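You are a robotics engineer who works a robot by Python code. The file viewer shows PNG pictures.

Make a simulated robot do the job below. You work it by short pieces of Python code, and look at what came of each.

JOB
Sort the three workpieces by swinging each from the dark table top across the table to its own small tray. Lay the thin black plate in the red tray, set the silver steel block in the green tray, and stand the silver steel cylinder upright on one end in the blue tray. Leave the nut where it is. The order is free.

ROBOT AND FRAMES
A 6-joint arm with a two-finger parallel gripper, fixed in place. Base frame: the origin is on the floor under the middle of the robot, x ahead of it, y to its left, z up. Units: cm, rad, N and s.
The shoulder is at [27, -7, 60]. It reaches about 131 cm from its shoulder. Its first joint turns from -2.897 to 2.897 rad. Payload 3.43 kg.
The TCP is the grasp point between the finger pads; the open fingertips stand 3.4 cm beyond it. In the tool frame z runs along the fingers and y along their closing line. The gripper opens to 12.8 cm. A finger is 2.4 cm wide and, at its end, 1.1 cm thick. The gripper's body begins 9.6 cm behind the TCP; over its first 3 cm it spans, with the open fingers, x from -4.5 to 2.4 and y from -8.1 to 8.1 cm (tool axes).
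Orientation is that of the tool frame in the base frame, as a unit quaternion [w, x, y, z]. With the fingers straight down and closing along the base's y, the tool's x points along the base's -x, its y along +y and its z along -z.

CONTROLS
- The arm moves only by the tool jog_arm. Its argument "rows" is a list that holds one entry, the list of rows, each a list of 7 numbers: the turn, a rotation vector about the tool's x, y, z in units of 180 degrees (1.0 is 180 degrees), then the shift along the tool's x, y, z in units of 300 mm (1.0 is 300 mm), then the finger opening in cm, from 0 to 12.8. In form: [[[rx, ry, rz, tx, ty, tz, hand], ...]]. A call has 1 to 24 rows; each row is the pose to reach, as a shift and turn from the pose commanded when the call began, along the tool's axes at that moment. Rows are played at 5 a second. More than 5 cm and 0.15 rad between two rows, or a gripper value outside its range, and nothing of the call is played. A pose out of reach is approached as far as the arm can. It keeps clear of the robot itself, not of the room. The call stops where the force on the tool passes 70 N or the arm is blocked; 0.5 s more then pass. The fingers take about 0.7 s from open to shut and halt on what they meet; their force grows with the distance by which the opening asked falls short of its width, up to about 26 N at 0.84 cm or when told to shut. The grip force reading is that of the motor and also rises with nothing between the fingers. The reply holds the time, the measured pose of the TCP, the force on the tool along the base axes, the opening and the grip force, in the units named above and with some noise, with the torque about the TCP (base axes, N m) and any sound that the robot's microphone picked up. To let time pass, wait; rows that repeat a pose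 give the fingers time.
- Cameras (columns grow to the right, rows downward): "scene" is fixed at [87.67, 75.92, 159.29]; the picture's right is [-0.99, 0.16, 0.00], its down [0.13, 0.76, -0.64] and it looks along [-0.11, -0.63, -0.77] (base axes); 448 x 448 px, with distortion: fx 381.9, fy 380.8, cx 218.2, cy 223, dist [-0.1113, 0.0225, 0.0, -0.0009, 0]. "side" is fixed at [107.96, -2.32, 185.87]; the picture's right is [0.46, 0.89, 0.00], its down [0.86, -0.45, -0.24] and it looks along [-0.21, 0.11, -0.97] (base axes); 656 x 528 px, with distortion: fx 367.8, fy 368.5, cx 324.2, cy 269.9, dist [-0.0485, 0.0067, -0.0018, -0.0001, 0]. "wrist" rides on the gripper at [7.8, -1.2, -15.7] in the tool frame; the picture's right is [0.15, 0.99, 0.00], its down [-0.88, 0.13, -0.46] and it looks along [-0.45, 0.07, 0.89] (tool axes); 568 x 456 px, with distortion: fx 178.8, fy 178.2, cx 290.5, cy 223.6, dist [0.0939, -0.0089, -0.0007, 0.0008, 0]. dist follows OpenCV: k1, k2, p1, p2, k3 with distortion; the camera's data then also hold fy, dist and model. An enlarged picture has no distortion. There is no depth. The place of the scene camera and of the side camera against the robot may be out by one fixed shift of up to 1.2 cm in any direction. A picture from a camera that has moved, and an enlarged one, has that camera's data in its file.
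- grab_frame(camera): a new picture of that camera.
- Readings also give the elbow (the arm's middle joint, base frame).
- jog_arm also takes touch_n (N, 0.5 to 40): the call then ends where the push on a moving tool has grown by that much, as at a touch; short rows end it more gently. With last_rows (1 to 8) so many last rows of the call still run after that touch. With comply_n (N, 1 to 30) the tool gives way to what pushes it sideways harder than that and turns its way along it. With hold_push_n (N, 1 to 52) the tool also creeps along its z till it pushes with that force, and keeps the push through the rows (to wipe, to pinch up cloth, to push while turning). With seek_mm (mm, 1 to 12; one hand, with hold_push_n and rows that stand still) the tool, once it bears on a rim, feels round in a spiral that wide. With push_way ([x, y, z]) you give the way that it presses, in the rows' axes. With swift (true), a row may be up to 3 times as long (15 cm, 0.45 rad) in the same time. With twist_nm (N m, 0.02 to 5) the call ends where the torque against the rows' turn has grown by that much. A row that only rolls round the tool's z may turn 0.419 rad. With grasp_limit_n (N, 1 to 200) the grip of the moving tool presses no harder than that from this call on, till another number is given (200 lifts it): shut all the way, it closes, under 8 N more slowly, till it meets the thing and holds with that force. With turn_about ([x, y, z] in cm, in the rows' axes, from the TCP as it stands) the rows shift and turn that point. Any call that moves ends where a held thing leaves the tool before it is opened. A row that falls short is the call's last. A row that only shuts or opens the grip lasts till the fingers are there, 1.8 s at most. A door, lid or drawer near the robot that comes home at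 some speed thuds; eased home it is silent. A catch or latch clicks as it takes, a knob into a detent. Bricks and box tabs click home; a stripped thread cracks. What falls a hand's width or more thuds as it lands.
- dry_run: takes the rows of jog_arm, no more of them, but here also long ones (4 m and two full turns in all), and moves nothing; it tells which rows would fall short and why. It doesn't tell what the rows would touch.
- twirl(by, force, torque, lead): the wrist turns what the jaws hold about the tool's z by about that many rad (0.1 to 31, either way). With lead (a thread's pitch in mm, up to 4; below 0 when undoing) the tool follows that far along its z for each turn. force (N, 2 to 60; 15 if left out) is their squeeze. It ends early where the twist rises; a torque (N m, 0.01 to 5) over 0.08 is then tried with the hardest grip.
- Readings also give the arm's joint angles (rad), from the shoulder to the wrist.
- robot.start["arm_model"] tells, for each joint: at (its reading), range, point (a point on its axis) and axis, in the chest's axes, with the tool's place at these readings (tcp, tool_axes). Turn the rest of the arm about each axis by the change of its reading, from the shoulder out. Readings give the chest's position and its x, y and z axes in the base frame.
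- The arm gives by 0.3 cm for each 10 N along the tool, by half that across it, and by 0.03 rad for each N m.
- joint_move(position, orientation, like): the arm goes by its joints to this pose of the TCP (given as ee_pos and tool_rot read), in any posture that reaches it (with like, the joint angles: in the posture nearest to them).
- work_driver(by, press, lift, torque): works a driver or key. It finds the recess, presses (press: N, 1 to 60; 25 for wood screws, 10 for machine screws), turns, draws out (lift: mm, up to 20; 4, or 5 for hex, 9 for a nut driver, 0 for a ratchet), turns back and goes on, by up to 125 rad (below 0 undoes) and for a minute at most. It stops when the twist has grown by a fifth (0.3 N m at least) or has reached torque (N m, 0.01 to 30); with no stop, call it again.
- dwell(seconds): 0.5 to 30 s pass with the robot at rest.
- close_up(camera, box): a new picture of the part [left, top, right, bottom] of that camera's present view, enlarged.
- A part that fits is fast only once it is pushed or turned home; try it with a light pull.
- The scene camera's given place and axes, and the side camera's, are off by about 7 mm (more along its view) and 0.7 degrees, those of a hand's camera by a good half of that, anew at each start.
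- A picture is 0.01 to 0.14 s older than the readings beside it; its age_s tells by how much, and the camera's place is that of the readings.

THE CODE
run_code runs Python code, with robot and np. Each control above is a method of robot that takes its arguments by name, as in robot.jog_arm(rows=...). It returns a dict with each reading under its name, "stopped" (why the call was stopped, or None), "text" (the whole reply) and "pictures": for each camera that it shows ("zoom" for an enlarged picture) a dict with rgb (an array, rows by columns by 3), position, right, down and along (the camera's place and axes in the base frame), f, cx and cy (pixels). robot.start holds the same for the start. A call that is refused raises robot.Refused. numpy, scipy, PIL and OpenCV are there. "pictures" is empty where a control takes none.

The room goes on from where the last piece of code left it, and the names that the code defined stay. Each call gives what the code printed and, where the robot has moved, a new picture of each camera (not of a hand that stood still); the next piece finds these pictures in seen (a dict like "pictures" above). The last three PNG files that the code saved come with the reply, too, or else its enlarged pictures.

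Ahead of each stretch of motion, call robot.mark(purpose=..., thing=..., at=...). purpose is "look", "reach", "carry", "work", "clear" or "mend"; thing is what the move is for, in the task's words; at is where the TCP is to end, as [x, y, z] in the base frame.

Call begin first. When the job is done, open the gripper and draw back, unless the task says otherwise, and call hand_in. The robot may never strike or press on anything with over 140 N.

Request:
begin()

```text
The code runs in /workdir/runs/start0.
time: 0.0
ee_pos: [50.07, 21.63, 95.38]
tool_rot: [-0.001, 0.0, 1.0, 0.0]
force: [0.5, 0.8, -0.1]
wrist_torque: [0.02, -0.01, -0.01]
gripper_width: 12.78
finger_force: 0.1
joint angles: [-0.895, -0.29, 0.0, 1.861, 0.0, 1.571, 0.895]
elbow: [19.26, -16.74, 116.2]
chest position: [27.08, -0.03, 59.88]
chest axes: [[1.0, 0.0, -0.0012], [0.0, 1.0, 0.0005], [0.0012, -0.0005, 1.0]]
at 0 s; pictures: scene, wrist, side
```

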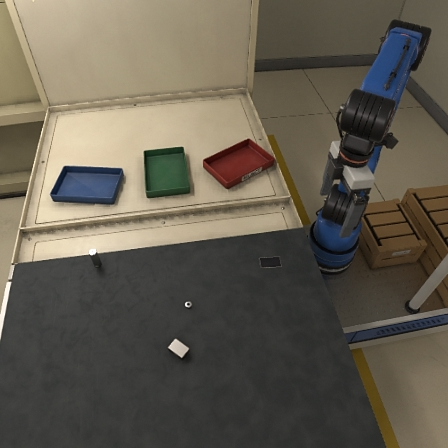

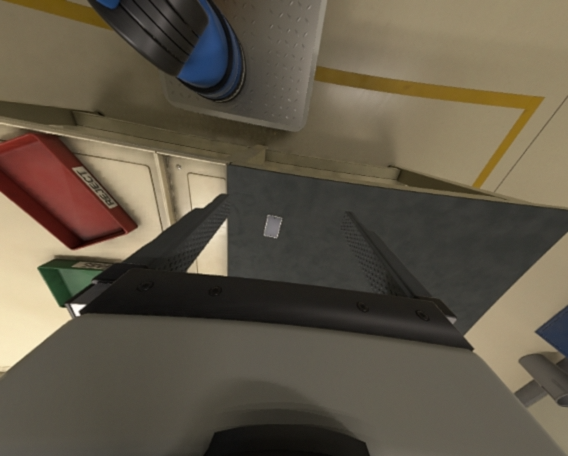

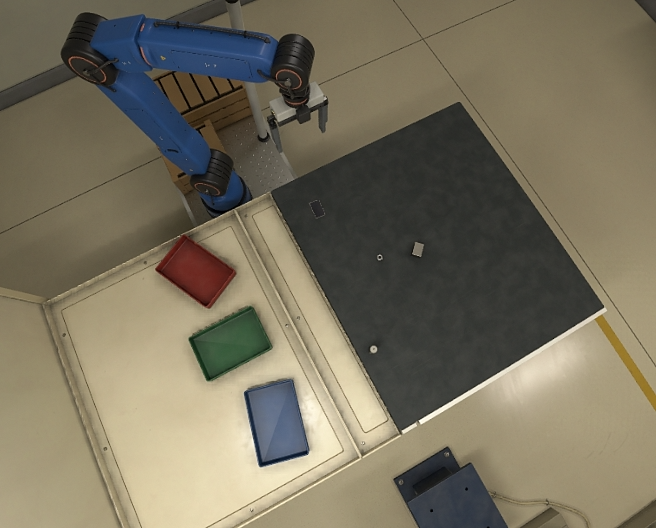

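```python
import numpy as np, cv2, json
from PIL import Image
s=robot.start
print(s.keys())
print(s['text'])
print(s['arm_model'])
for k,p in s['pictures'].items():
    print(k,{a:(b if a!='rgb' else b.shape) for a,b in p.items()})
r=robot.close_up(camera='scene',box=[40,130,290,240])
print(r['text']); print({a:(b if a!='rgb' else b.shape) for a,b in r['pictures']['zoom'].items()})
```

```text
dict_keys(['stopped', 'text', 'time', 'ee_pos', 'tool_rot', 'force', 'wrist_torque', 'gripper_width', 'finger_force', 'joint angles', 'elbow', 'chest position', 'chest axes', 'pictures', 'arm_model'])
time: 0.0
ee_pos: [50.07, 21.63, 95.38]
tool_rot: [-0.001, 0.0, 1.0, 0.0]
force: [0.5, 0.8, -0.1]
wrist_torque: [0.02, -0.01, -0.01]
gripper_width: 12.78
finger_force: 0.1
joint angles: [-0.895, -0.29, 0.0, 1.861, 0.0, 1.571, 0.895]
elbow: [19.26, -16.74, 116.2]
chest position: [27.08, -0.03, 59.88]
chest axes: [[1.0, 0.0, -0.0012], [0.0, 1.0, 0.0005], [0.0012, -0.0005, 1.0]]
{'at': [-0.89535, -0.29025, 0.0, 1.86052, 0.0, 1.57097, 0.89518], 'range': [[-2.86234, 2.86234], [-1.46608, 2.05949], [0.0, 0.0], [0.03491, 2.56563], [-2.86234, 2.86234], [-2.00713, 2.00713], [-3.00197, 3.00197]], 'point': [[-0.05, -6.98, -16.34], [-0.07, -6.97, 0.16], [-3.16, -10.8, 16.61], [-7.69, -16.37, 56.28], [2.06, -4.2, 60.78], [22.79, 21.68, 60.81], [22.8, 21.68, 53.81]], 'axis': [[0.0012, -0.0005, -1.0], [-0.7804, 0.6253, -0.0012], [0.0, 0.0, 0.0], [-0.7804, 0.6253, -0.0012], [0.6253, 0.7804, 0.0009], [-0.7804, 0.6253, -0.0012], [0.0013, -0.0002, -1.0]], 'slides': [False, False, False, False, False, False, False], 'tcp': [22.82, 21.67, 35.71], 'tool_axes': [[-1.0, -0.0002, -0.0013], [-0.0002, 1.0, -0.0002], [0.0013, -0.0002, -1.0]]}
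scene {'position': array([ 87.67,  75.92, 159.29]), 'right': array([-0.9863,  0.1648,  0.    ]), 'down': array([ 0.1261,  0.755 , -0.6435]), 'along': array([-0.106 , -0.6347, -0.7655]), 'f': 381.9, 'cx': 218.2, 'cy': 223.0, 'fy': 380.8, 'dist': array([-0.1113,  0.0225,  0.    , -0.0009,  0.    ]), 'model': 'radial', 'age_s': 0.074, 'rgb': (448, 448, 3)}
wrist {'position': array([ 42.35,  20.38, 110.93]), 'right': array([-0.1473,  0.9891,  0.002 ]), 'down': array([0.8804, 0.1301, 0.456 ]), 'along': array([ 0.4508,  0.0689, -0.8899]), 'f': 178.8, 'cx': 290.5, 'cy': 223.6, 'fy': 178.2, 'dist': array([ 0.0939, -0.0089, -0.0007,  0.0008,  0.    ]), 'model': 'radial', 'age_s': 0.079, 'rgb': (456, 568, 3)}
side {'position': array([107.96,  -2.32, 185.87]), 'right': array([0.4629, 0.8864, 0.    ]), 'down': array([ 0.8603, -0.4493, -0.2407]), 'along': array([-0.2134,  0.1114, -0.9706]), 'f': 367.8, 'cx': 324.2, 'cy': 269.9, 'fy': 368.5, 'dist': array([-0.0485,  0.0067, -0.0018, -0.0001,  0.    ]), 'model': 'radial', 'age_s': 0.081, 'rgb': (528, 656, 3)}
1.75 times; it has an f, cx and cy of its own
{'position': array([ 87.67,  75.92, 159.29]), 'right': array([-0.9863,  0.1648,  0.    ]), 'down': array([ 0.1261,  0.755 , -0.6435]), 'along': array([-0.106 , -0.6347, -0.7655]), 'f': 667.8, 'cx': 321.0, 'cy': 292.7, 'age_s': 0.074, 'rgb': (448, 448, 3)}
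at 0 s; pictures: 002_zoom.png
```

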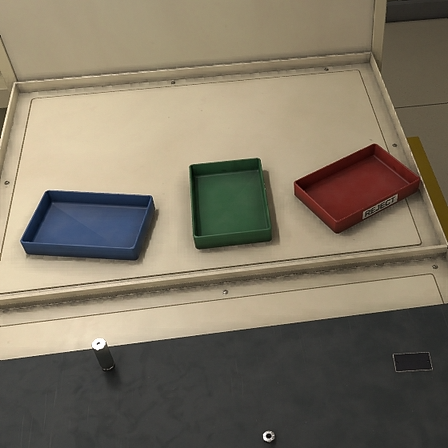

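```python
Z={}
def zoom(name,cam,c,half):
    r=robot.close_up(camera=cam,box=[c[0]-half,c[1]-half,c[0]+half,c[1]+half])
    Z[name]=r['pictures']['zoom']
    p=Z[name]
    print(name,p['rgb'].shape,p['f'],p['cx'],p['cy'])
    return p
def save(name,p,scale=1):
    im=Image.fromarray(p['rgb'] if isinstance(p,dict) else p)
    if scale!=1: im=im.resize((int(im.width*scale),int(im.height*scale)),Image.BICUBIC)
    im.save(name+'.png')
def montage(names,fn,scale=1):
    ims=[Z[n]['rgb'] for n in names]
    h=max(i.shape[0] for i in ims)
    ims=[np.pad(i,((0,h-i.shape[0]),(0,0),(0,0))) for i in ims]
    save(fn,np.hstack(ims),scale)
zoom('sc_plate','scene',(270,262),24)
zoom('sc_block','scene',(179,348),24)
zoom('sc_cyl','scene',(95,258),24)
zoom('si_plate','side',(317,209),24)
zoom('si_block','side',(418,250),24)
zoom('si_cyl','side',(373,349),24)
montage(['sc_plate','si_plate'],'m1')
montage(['sc_block','si_block'],'m2')
montage(['sc_cyl','si_cyl'],'m3')
```

```text
sc_plate (448, 448, 3) 3522.6 -256.6 -139.1
sc_block (448, 448, 3) 3396.4 578.0 -908.2
sc_cyl (448, 448, 3) 3420.9 1342.3 -95.9
si_plate (527, 656, 3) 4037.4 407.3 931.2
si_block (527, 656, 3) 4030.1 -703.9 481.5
si_cyl (527, 656, 3) 3993.9 -205.2 -598.5
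at 0 s; pictures: m1.png, m2.png, m3.png
```

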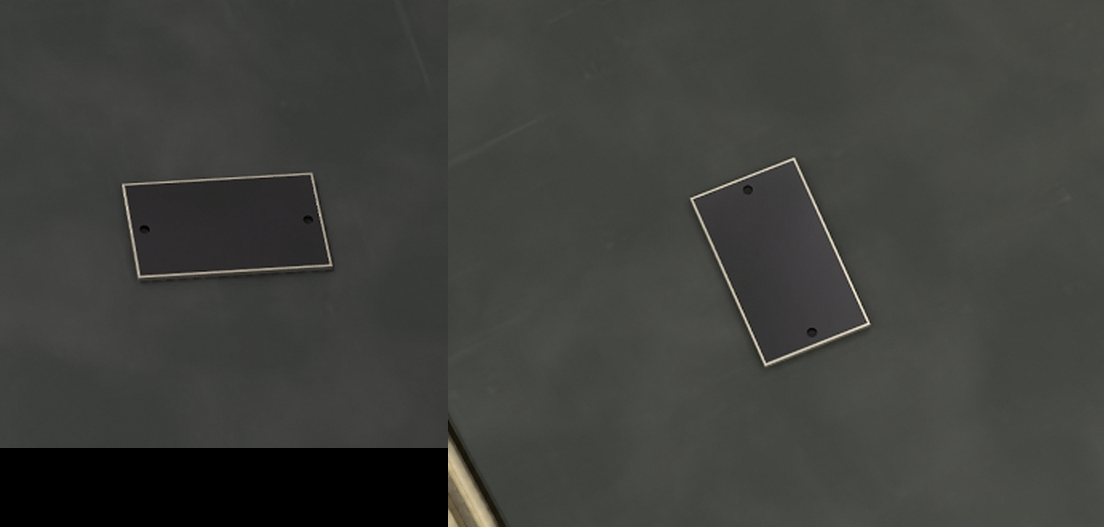

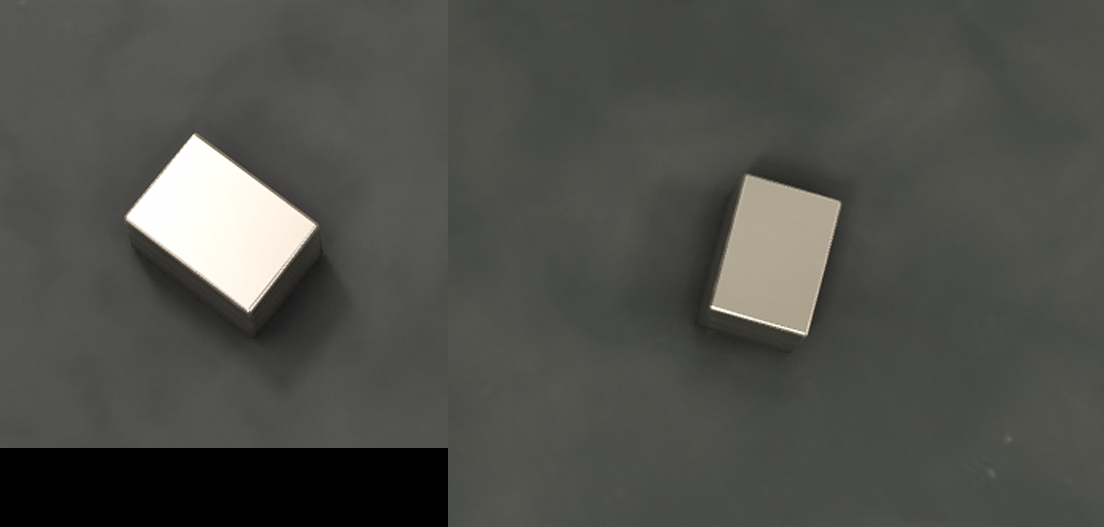

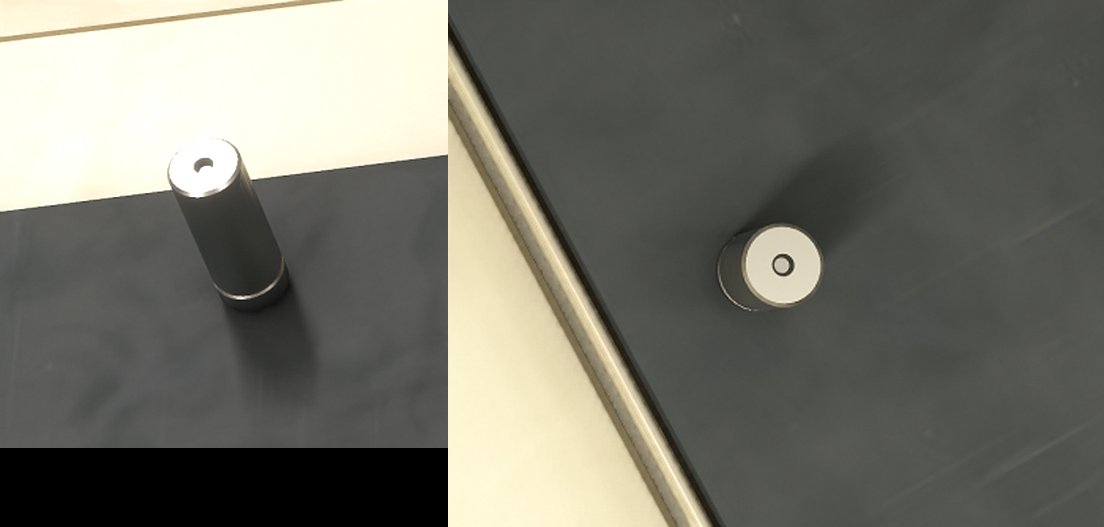

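```python
def ray(p,uv):
    u,v=uv
    x=(u-p['cx'])/p['f']; y=(v-p['cy'])/p.get('fy',p['f'])
    if 'dist' in p and p['dist'] is not None:
        K=np.array([[p['f'],0,p['cx']],[0,p.get('fy',p['f']),p['cy']],[0,0,1]])
        q=cv2.undistortPointsIter(np.array([[[u,v]]],float),K,np.array(p['dist'],float),None,None,(3,100,1e-9))[0,0]
        x,y=q
    d=np.array(p['along'])+x*np.array(p['right'])+y*np.array(p['down'])
    return np.array(p['position'],float),d/np.linalg.norm(d)
def proj(p,X):
    X=np.atleast_2d(np.array(X,float))-p['position']
    c=np.stack([X@p['right'],X@p['down'],X@p['along']],1)
    K=np.array([[p['f'],0,p['cx']],[0,p.get('fy',p['f']),p['cy']],[0,0,1]])
    d=np.array(p['dist'],float) if 'dist' in p else np.zeros(5)
    return cv2.projectPoints(c,np.zeros(3),np.zeros(3),K,d)[0][:,0]
def tri(*obs):
    A=np.zeros((3,3));b=np.zeros(3);rs=[ray(p,uv) for p,uv in obs]
    for o,d in rs:
        M=np.eye(3)-np.outer(d,d);A+=M;b+=M@o
    X=np.linalg.solve(A,b)
    return X,[round(float(np.linalg.norm(np.cross(X-o,d))),2) for o,d in rs]
def onz(p,uv,z):
    o,d=ray(p,uv);return o+d*(z-o[2])/d[2]
np.set_printoptions(precision=2,suppress=True)
def T(n1,a,n2,b):
    X,e=tri((Z[n1],a),(Z[n2],(b[0]-448,b[1])));print(X,e);return X
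# plate: scene picture: right=-x, down=+y ; side: right=+y(+x), down=+x(-y)
print('plate')
pl=[T('sc_plate',(122.5,184.5),'si_plate',(765,364.5)),T('sc_plate',(312.5,173.5),'si_plate',(691,199)),T('sc_plate',(332,265.5),'si_plate',(794.5,158)),T('sc_plate',(138.5,277),'si_plate',(870,323.5))]
print('block')
bl=[T('sc_block',(125.5,218),'si_block',(806,335)),T('sc_block',(195,134.5),'si_block',(710,307)),T('sc_block',(318,226),'si_block',(746,175)),T('sc_block',(250,311),'si_block',(841,202))]
print('cyl');cy=T('sc_cyl',(203.5,165),'si_cyl',(783,264.5))
zoom('sc_red','scene',(239,164),42)
zoom('sc_green','scene',(167,172),42)
zoom('sc_blue','scene',(88,185),42)
zoom('si_red','side',(196,271),48)
zoom('si_green','side',(231,343),48)
zoom('si_blue','side',(277,422),48)
montage(['sc_red','si_red'],'m1')
montage(['sc_green','si_green'],'m2')
montage(['sc_blue','si_blue'],'m3')
```

```text
plate
[65.77 16.77 70.36] [0.27, 0.27]
[59.86 17.25 70.26] [0.3, 0.3]
[60.2  20.69 70.39] [0.32, 0.32]
[66.11 20.21 70.48] [0.27, 0.27]
block
[93.58 40.09 72.98] [0.02, 0.02]
[91.57 38.09 72.88] [0.05, 0.05]
[88.62 41.09 72.94] [0.08, 0.08]
[90.61 43.07 73.08] [0.04, 0.04]
cyl
[111.44  11.93  76.73] [0.27, 0.27]
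sc_red (448, 448, 3) 2003.4 113.1 537.4
sc_green (448, 448, 3) 2003.4 495.5 495.3
sc_blue (448, 448, 3) 1939.8 898.2 422.9
si_red (527, 656, 3) 2000.6 1031.7 256.5
si_green (527, 656, 3) 1988.0 836.9 -135.8
si_blue (527, 656, 3) 1951.4 583.2 -554.3
at 0 s; pictures: m1.png, m2.png, m3.png
```

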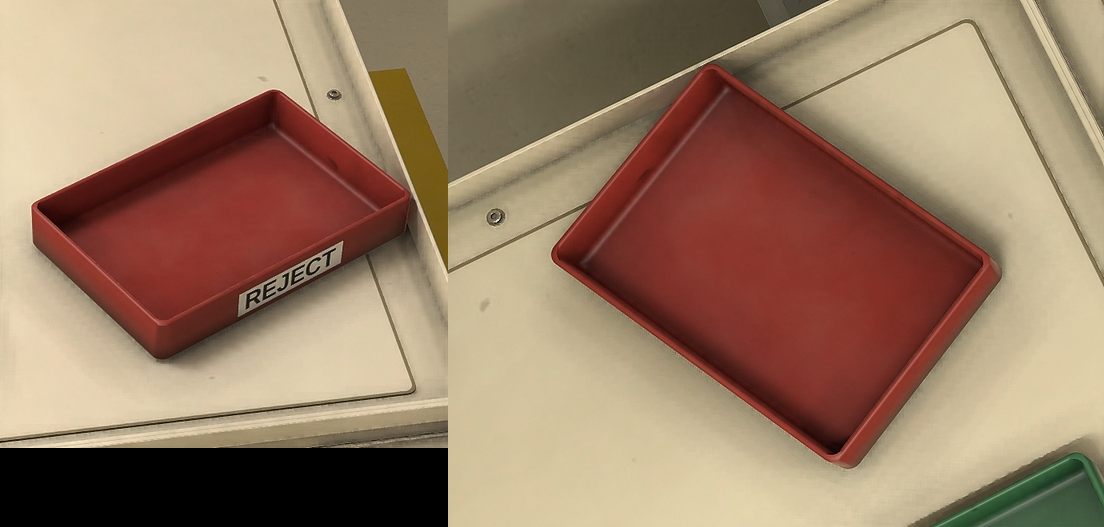

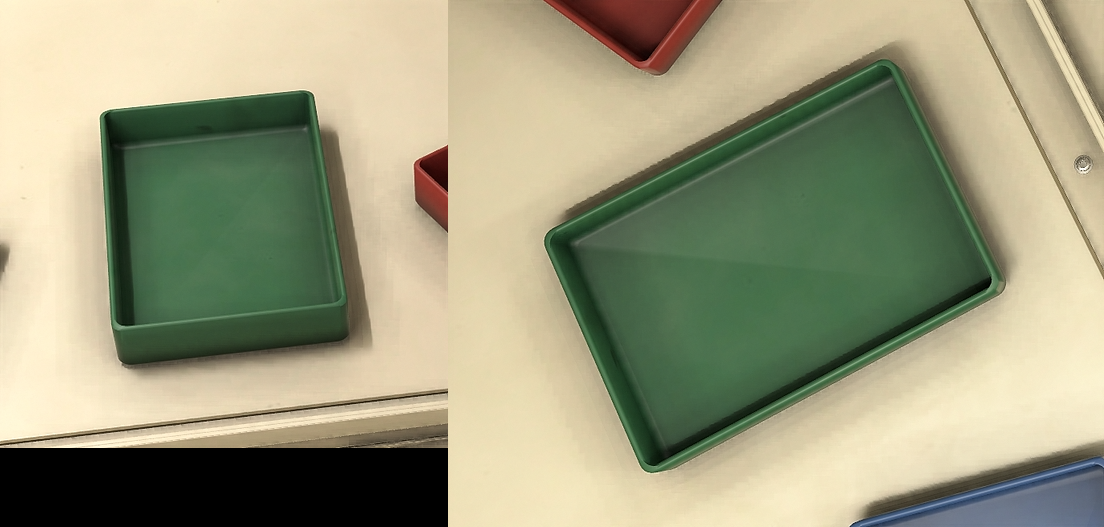

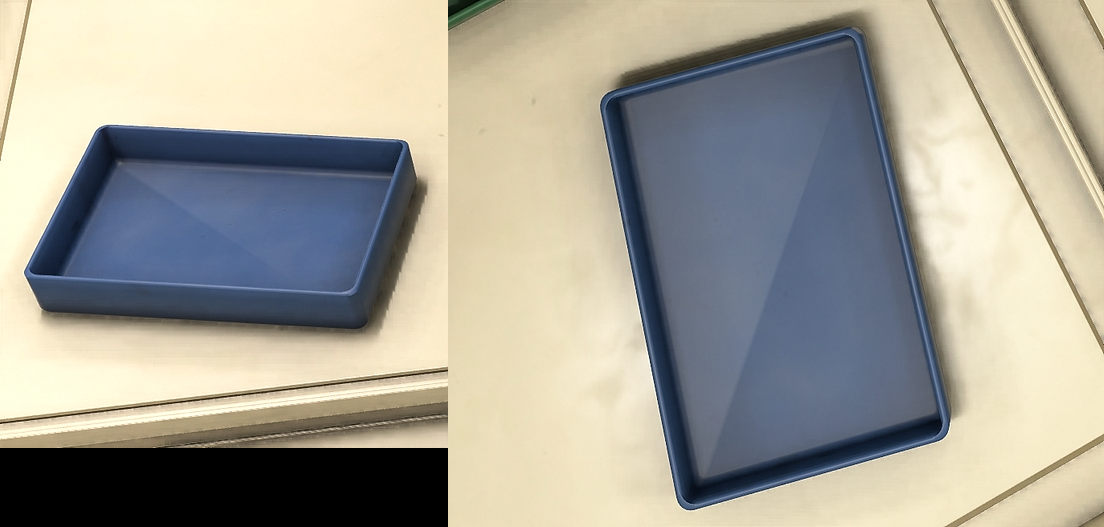

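```python
print('red')
rd=[T('sc_red',(32,205),'si_red',(848,466)),T('sc_red',(274,89),'si_red',(551,256)),T('sc_red',(411,193),'si_red',(711,63)),T('sc_red',(161,325),'si_red',(989,259))]
print('red floor');T('sc_red',(272,124),'si_red',(587,262))
print('green')
gr=[T('sc_green',(101,111),'si_green',(647,472)),T('sc_green',(313,91),'si_green',(545,235)),T('sc_green',(344,303),'si_green',(891,59)),T('sc_green',(114,328),'si_green',(999,291))]
print('green floor');T('sc_green',(306,128),'si_green',(573,246));T('sc_green',(119,147),'si_green',(664,450))
print('blue')
bu=[T('sc_blue',(101,125),'si_blue',(683,509)),T('sc_blue',(408,141),'si_blue',(602,95)),T('sc_blue',(354,295),'si_blue',(857,29)),T('sc_blue',(25,275),'si_blue',(947,437))]
print('blue floor');T('sc_blue',(119,162),'si_blue',(703,479))
print('screw');T('sc_red',(334,94.5),'si_red',(495.5,216))
zoom('sc_a','scene',(290,215),40)
zoom('si_a','side',(255,207),40)
zoom('sc_b','scene',(40,245),40)
zoom('si_b','side',(380,440),40)
zoom('sc_n','scene',(188,304),20)
zoom('si_n','side',(380,257),20)
montage(['sc_a','si_a'],'m1')
montage(['sc_b','si_b'],'m2')
montage(['sc_n','si_n'],'m3')
```

```text
red
[ 76.31 -27.4   70.36] [0.39, 0.39]
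[ 56.75 -38.23  69.6 ] [0.11, 0.11]
[ 50.12 -25.    70.06] [0.15, 0.15]
[ 69.26 -15.    70.16] [0.13, 0.13]
red floor
[ 57.04 -37.14  67.3 ] [0.06, 0.06]
green
[ 96.78 -36.79  70.1 ] [0.22, 0.22]
[ 82.01 -36.92  69.78] [0.2, 0.2]
[ 82.25 -14.9   70.44] [0.07, 0.07]
[ 96.88 -15.11  70.33] [0.32, 0.32]
green floor
[ 82.74 -36.57  66.86] [0.18, 0.18]
[ 95.91 -36.29  67.21] [0.15, 0.15]
blue
[125.51 -32.99  70.5 ] [0.55, 0.55]
[104.49 -28.01  70.36] [0.3, 0.3]
[107.91 -13.68  70.54] [0.32, 0.32]
[128.87 -18.82  70.66] [0.57, 0.57]
blue floor
[125.06 -32.09  67.82] [0.58, 0.58]
screw
[ 51.19 -41.46  65.98] [0.14, 0.14]
sc_a (448, 448, 3) 2103.4 -175.6 268.9
si_a (527, 656, 3) 2410.2 783.9 677.0
sc_b (448, 448, 3) 1976.2 1172.9 105.0
si_b (527, 656, 3) 2319.7 -30.9 -825.6
sc_n (448, 448, 3) 4183.6 557.2 -672.6
si_n (527, 656, 3) 4846.6 -408.6 433.1
at 0 s; pictures: m1.png, m2.png, m3.png
```

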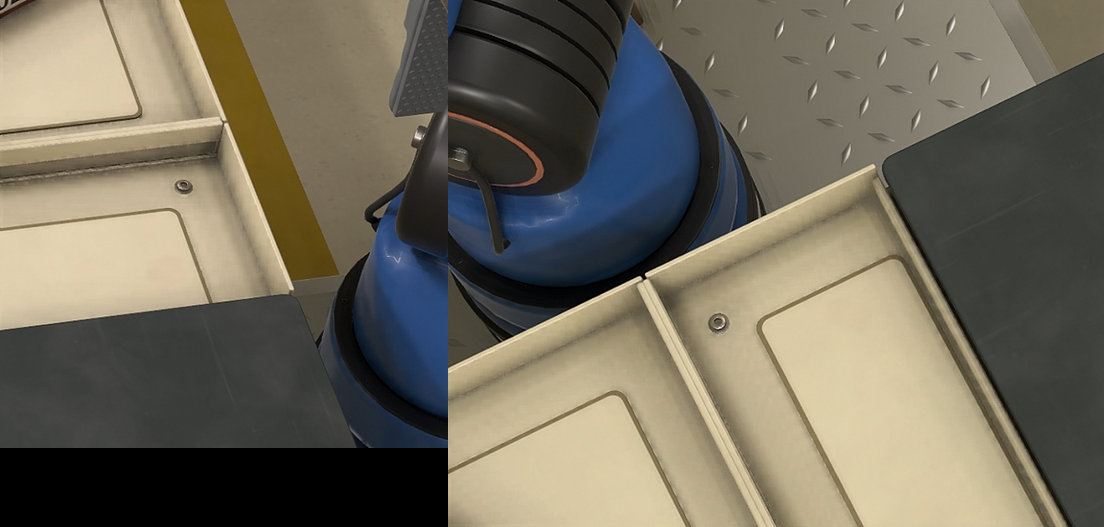

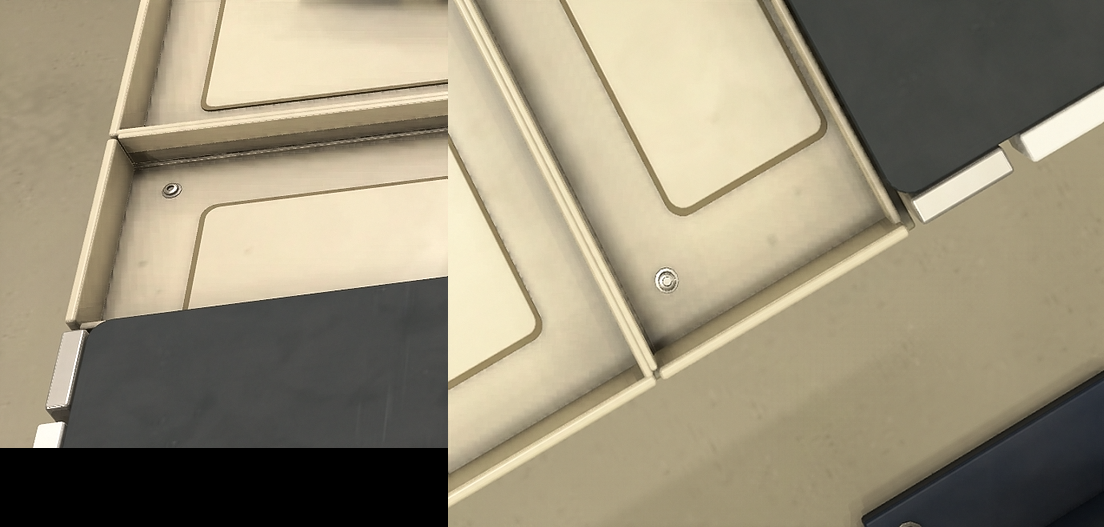

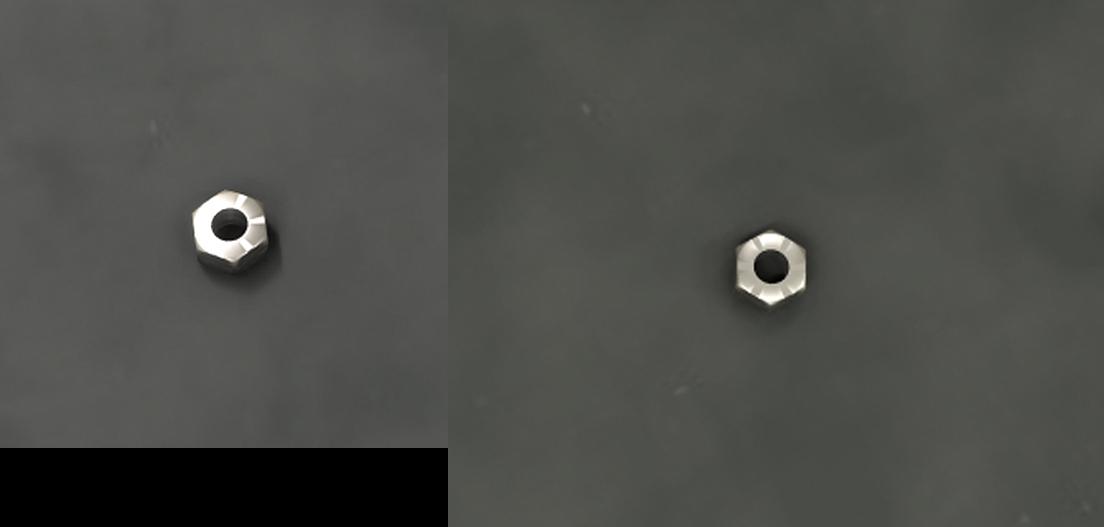

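```python
print('screw a');T('sc_a',(183.5,186.5),'si_a',(718,322.5))
print('rib a');T('sc_a',(223,121),'si_a',(644,277))
print('screw b');T('sc_b',(171.5,189.5),'si_b',(666.5,280))
print('rib b');T('sc_b',(113,137),'si_b',(657,376))
print('nut');T('sc_n',(229.5,224.5),'si_n',(771.5,266.5))
print('dark corner');T('sc_a',(294,296),'si_a',(884,165));T('sc_b',(94,324),'si_b',(903,192))
zoom('sc_g','scene',(345,180),55)
zoom('si_g','side',(298,115),45)
zoom('w_p','wrist',(273,226),40)
zoom('w_f','wrist',(285,260),110)
montage(['sc_g'],'m1',2)
montage(['si_g'],'m2',1.6)
montage(['w_p','w_f'],'m3')
```

```text
screw a
[52.42 -3.75 66.74] [0.31, 0.31]
rib a
[49.7  -6.07 69.53] [0.34, 0.34]
screw b
[134.31  -3.28  67.66] [0.5, 0.5]
rib b
[137.01  -5.61  70.24] [0.53, 0.53]
nut
[87.45 28.69 71.46] [0.06, 0.06]
dark corner
[49.76  7.67 69.66] [0.29, 0.29]
[135.38   8.21  70.82] [0.49, 0.49]
sc_g (448, 448, 3) 1473.7 -278.4 396.1
si_g (527, 656, 3) 2106.6 480.2 1157.0
w_p (453, 568, 3) 1014.1 381.9 212.9
w_f (453, 568, 3) 381.7 295.0 155.1
at 0 s; pictures: m1.png, m2.png, m3.png
```

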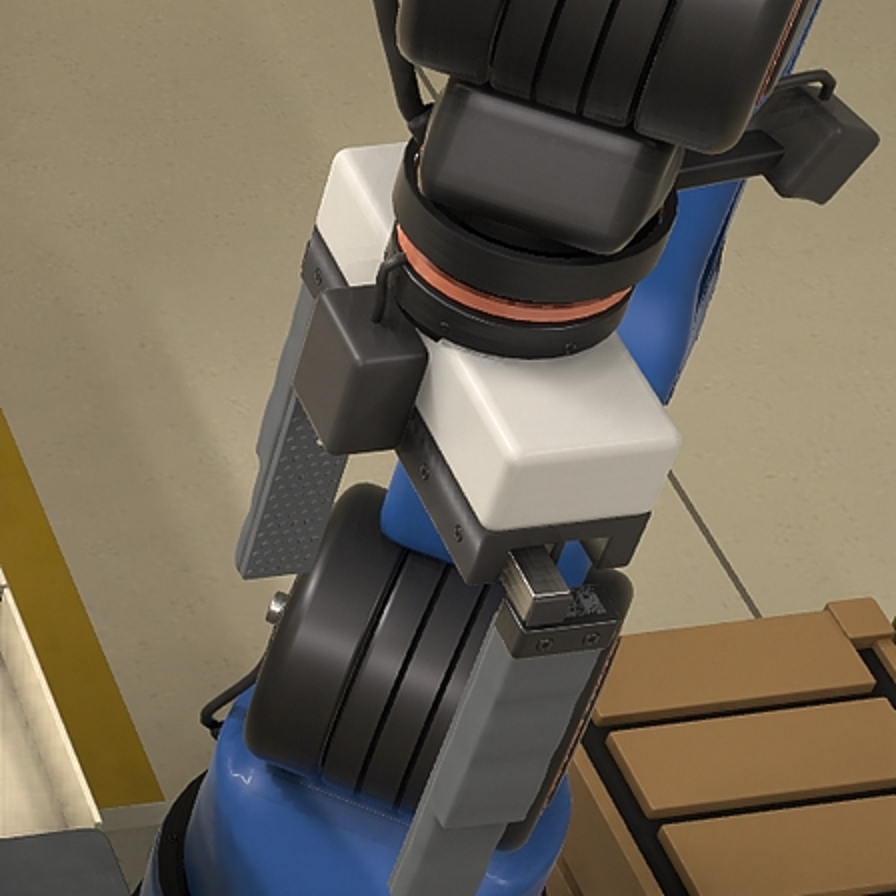

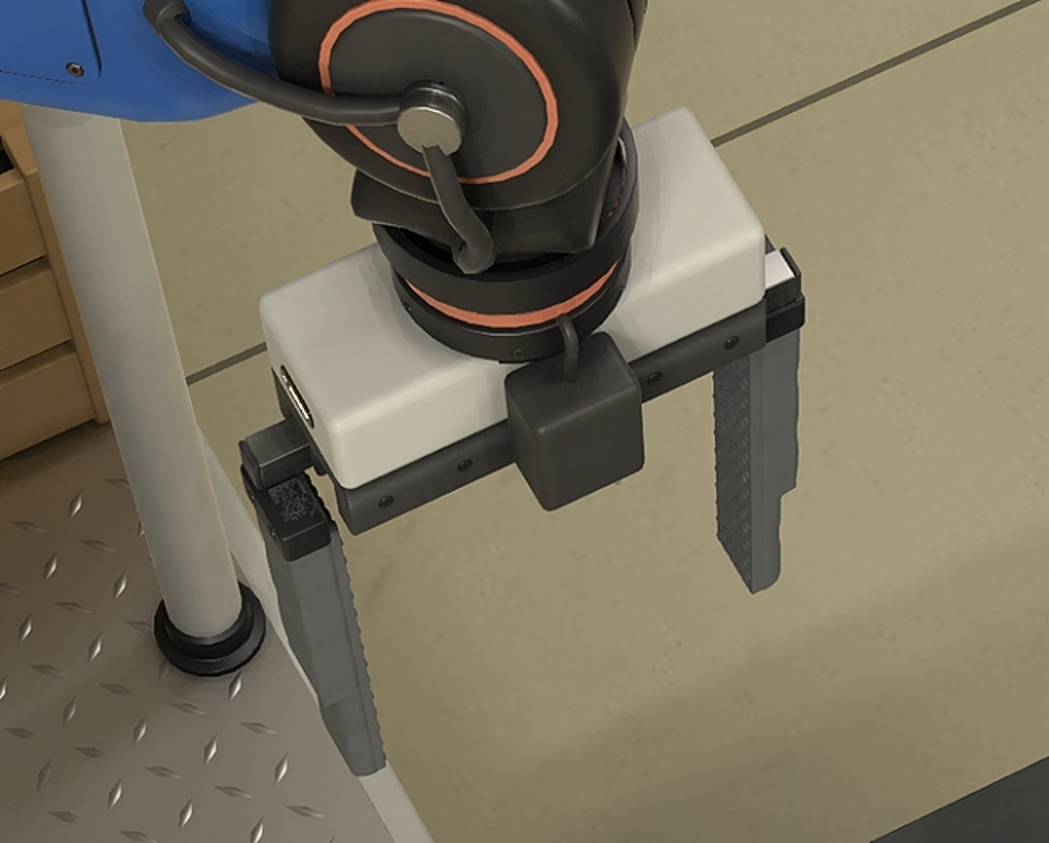

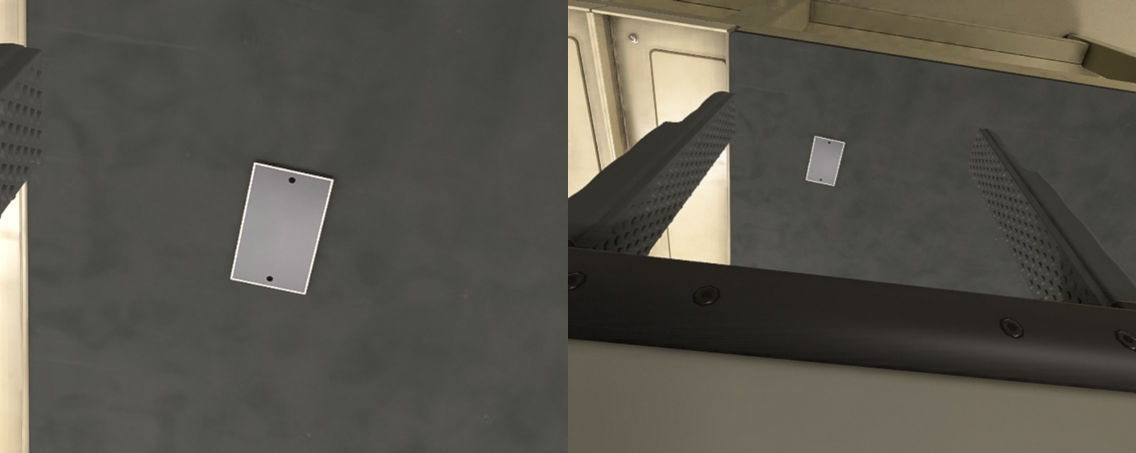

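```python
from scipy.spatial.transform import Rotation as Rot
def Rq(q): return Rot.from_quat([q[1],q[2],q[3],q[0]]).as_matrix()
def overlay(p,pts,scale=2,col=(255,0,0),im=None):
    if im is None: im=cv2.resize(p['rgb'],None,fx=scale,fy=scale,interpolation=cv2.INTER_CUBIC)
    for u,v in proj(p,pts):
        cv2.drawMarker(im,(int(round((u+.5)*scale-.5)),int(round((v+.5)*scale-.5))),col,cv2.MARKER_CROSS,9,1)
    return im
P0=np.array(s['ee_pos']);R0=Rq(s['tool_rot'])
tips=np.array([[x,y,3.4] for y in(-6.39,6.39,-7.49,7.49) for x in(-1.2,1.2)])
tw=P0+tips@R0.T
zoom('sc_t','scene',(337,212),32)
zoom('si_t','side',(300,138),32)
zoom('w_t','wrist',(285,215),80)
print(tw)
for n in('sc_t','si_t','w_t'):
    print(n,proj(Z[n],tw)*2+.5)
save('m1',overlay(Z['sc_t'],tw));save('m2',overlay(Z['si_t'],tw));save('m3',overlay(Z['w_t'],tw))
```

```text
sc_t (448, 448, 3) 2575.0 -589.3 299.7
si_t (527, 656, 3) 2986.0 526.1 1338.5
w_t (453, 568, 3) 514.2 299.1 249.8
[[51.26 15.24 91.98]
 [48.86 15.24 91.98]
 [51.26 28.02 91.98]
 [48.86 28.02 91.98]
 [51.26 14.14 91.98]
 [48.86 14.14 91.98]
 [51.26 29.12 91.98]
 [48.86 29.12 91.98]]
sc_t [[242.83 211.11]
 [368.53 195.43]
 [503.62 753.59]
 [640.4  734.84]
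 [222.48 168.77]
 [347.3  153.31]
 [528.39 805.11]
 [666.22 786.06]]
si_t [[ 446.36  743.4 ]
 [ 386.5   635.96]
 [1089.02  447.58]
 [1026.91  342.97]
 [ 390.23  769.24]
 [ 330.57  661.55]
 [1143.54  422.48]
 [1081.24  318.11]]
w_t [[276.36 426.77]
 [277.05 311.03]
 [896.79 509.65]
 [930.61 403.36]
 [220.46 419.3 ]
 [218.02 302.69]
 [947.81 516.47]
 [984.22 410.93]]
at 0 s; pictures: m1.png, m2.png, m3.png
```

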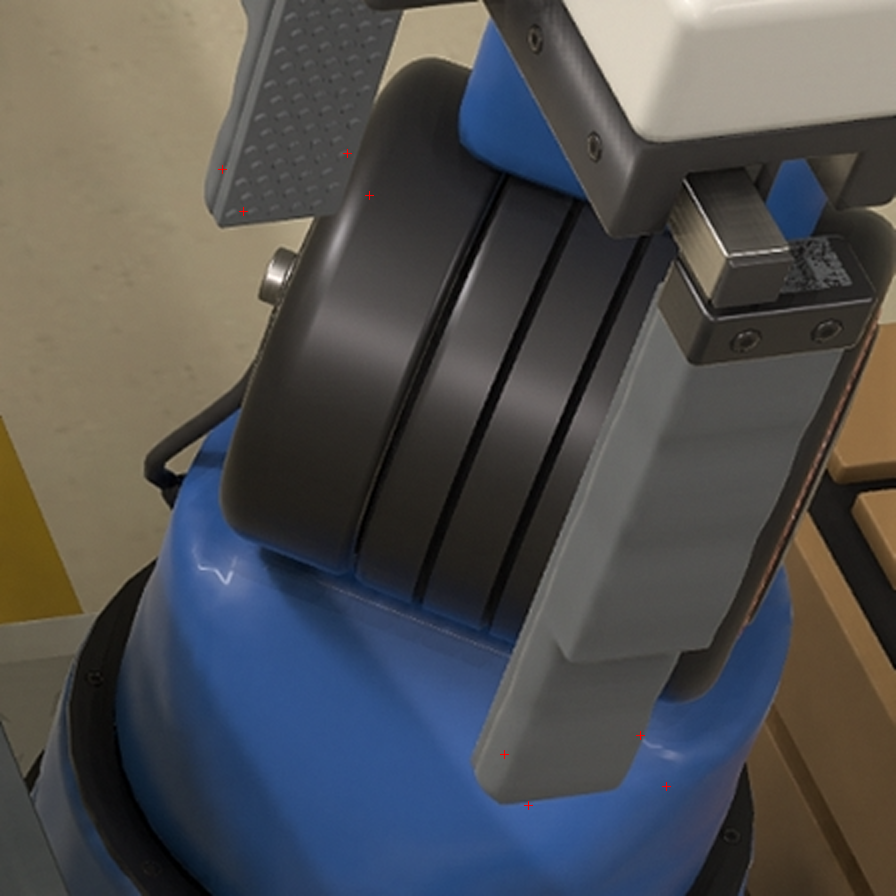

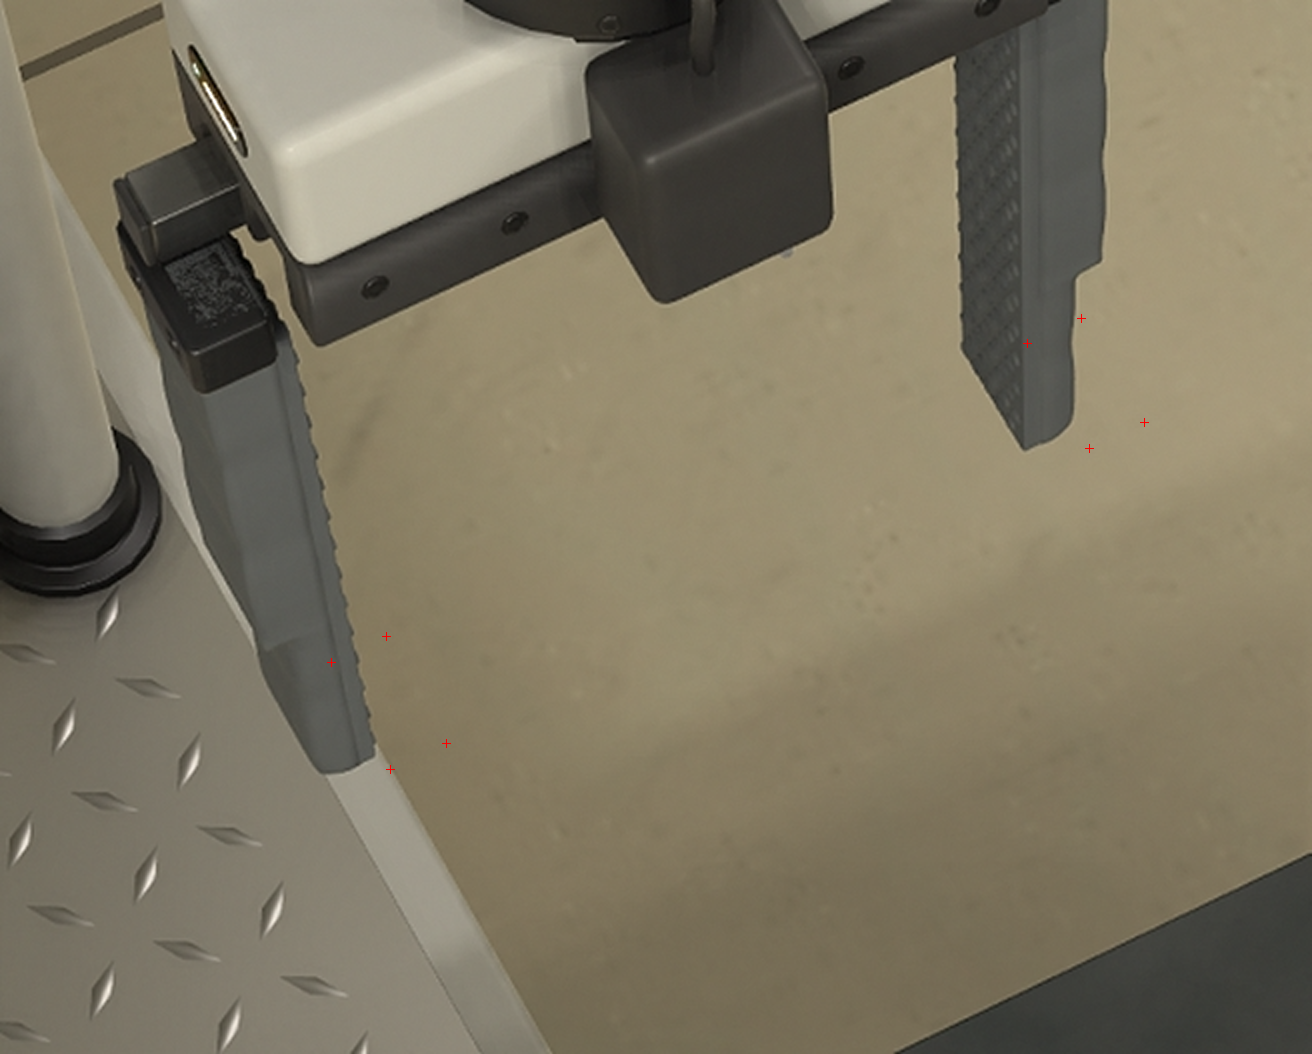

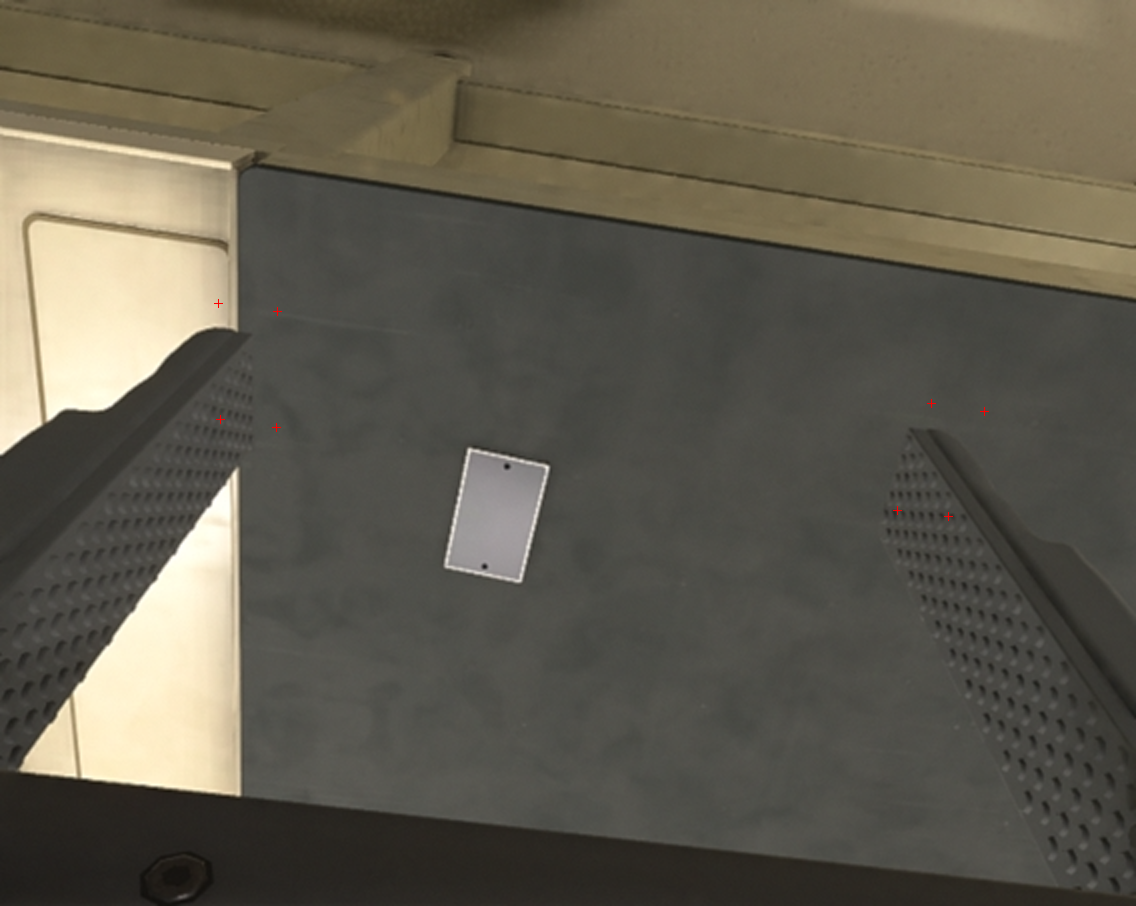

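```python
zoom('w_r','wrist',(100,190),85)
zoom('w_a','wrist',(195,175),42)
save('m1',Z['w_r'],2);save('m2',Z['w_a'],2)
zoom('sc_c','scene',(250,100),40)
zoom('si_c','side',(70,320),40)
montage(['sc_c','si_c'],'m3')
```

```text
w_r (453, 568, 3) 500.5 742.6 313.4
w_a (453, 568, 3) 988.3 790.6 487.6
sc_c (448, 448, 3) 2037.8 49.5 894.5
si_c (527, 656, 3) 2334.3 1984.5 -66.5
at 0 s; pictures: m1.png, m2.png, m3.png
```

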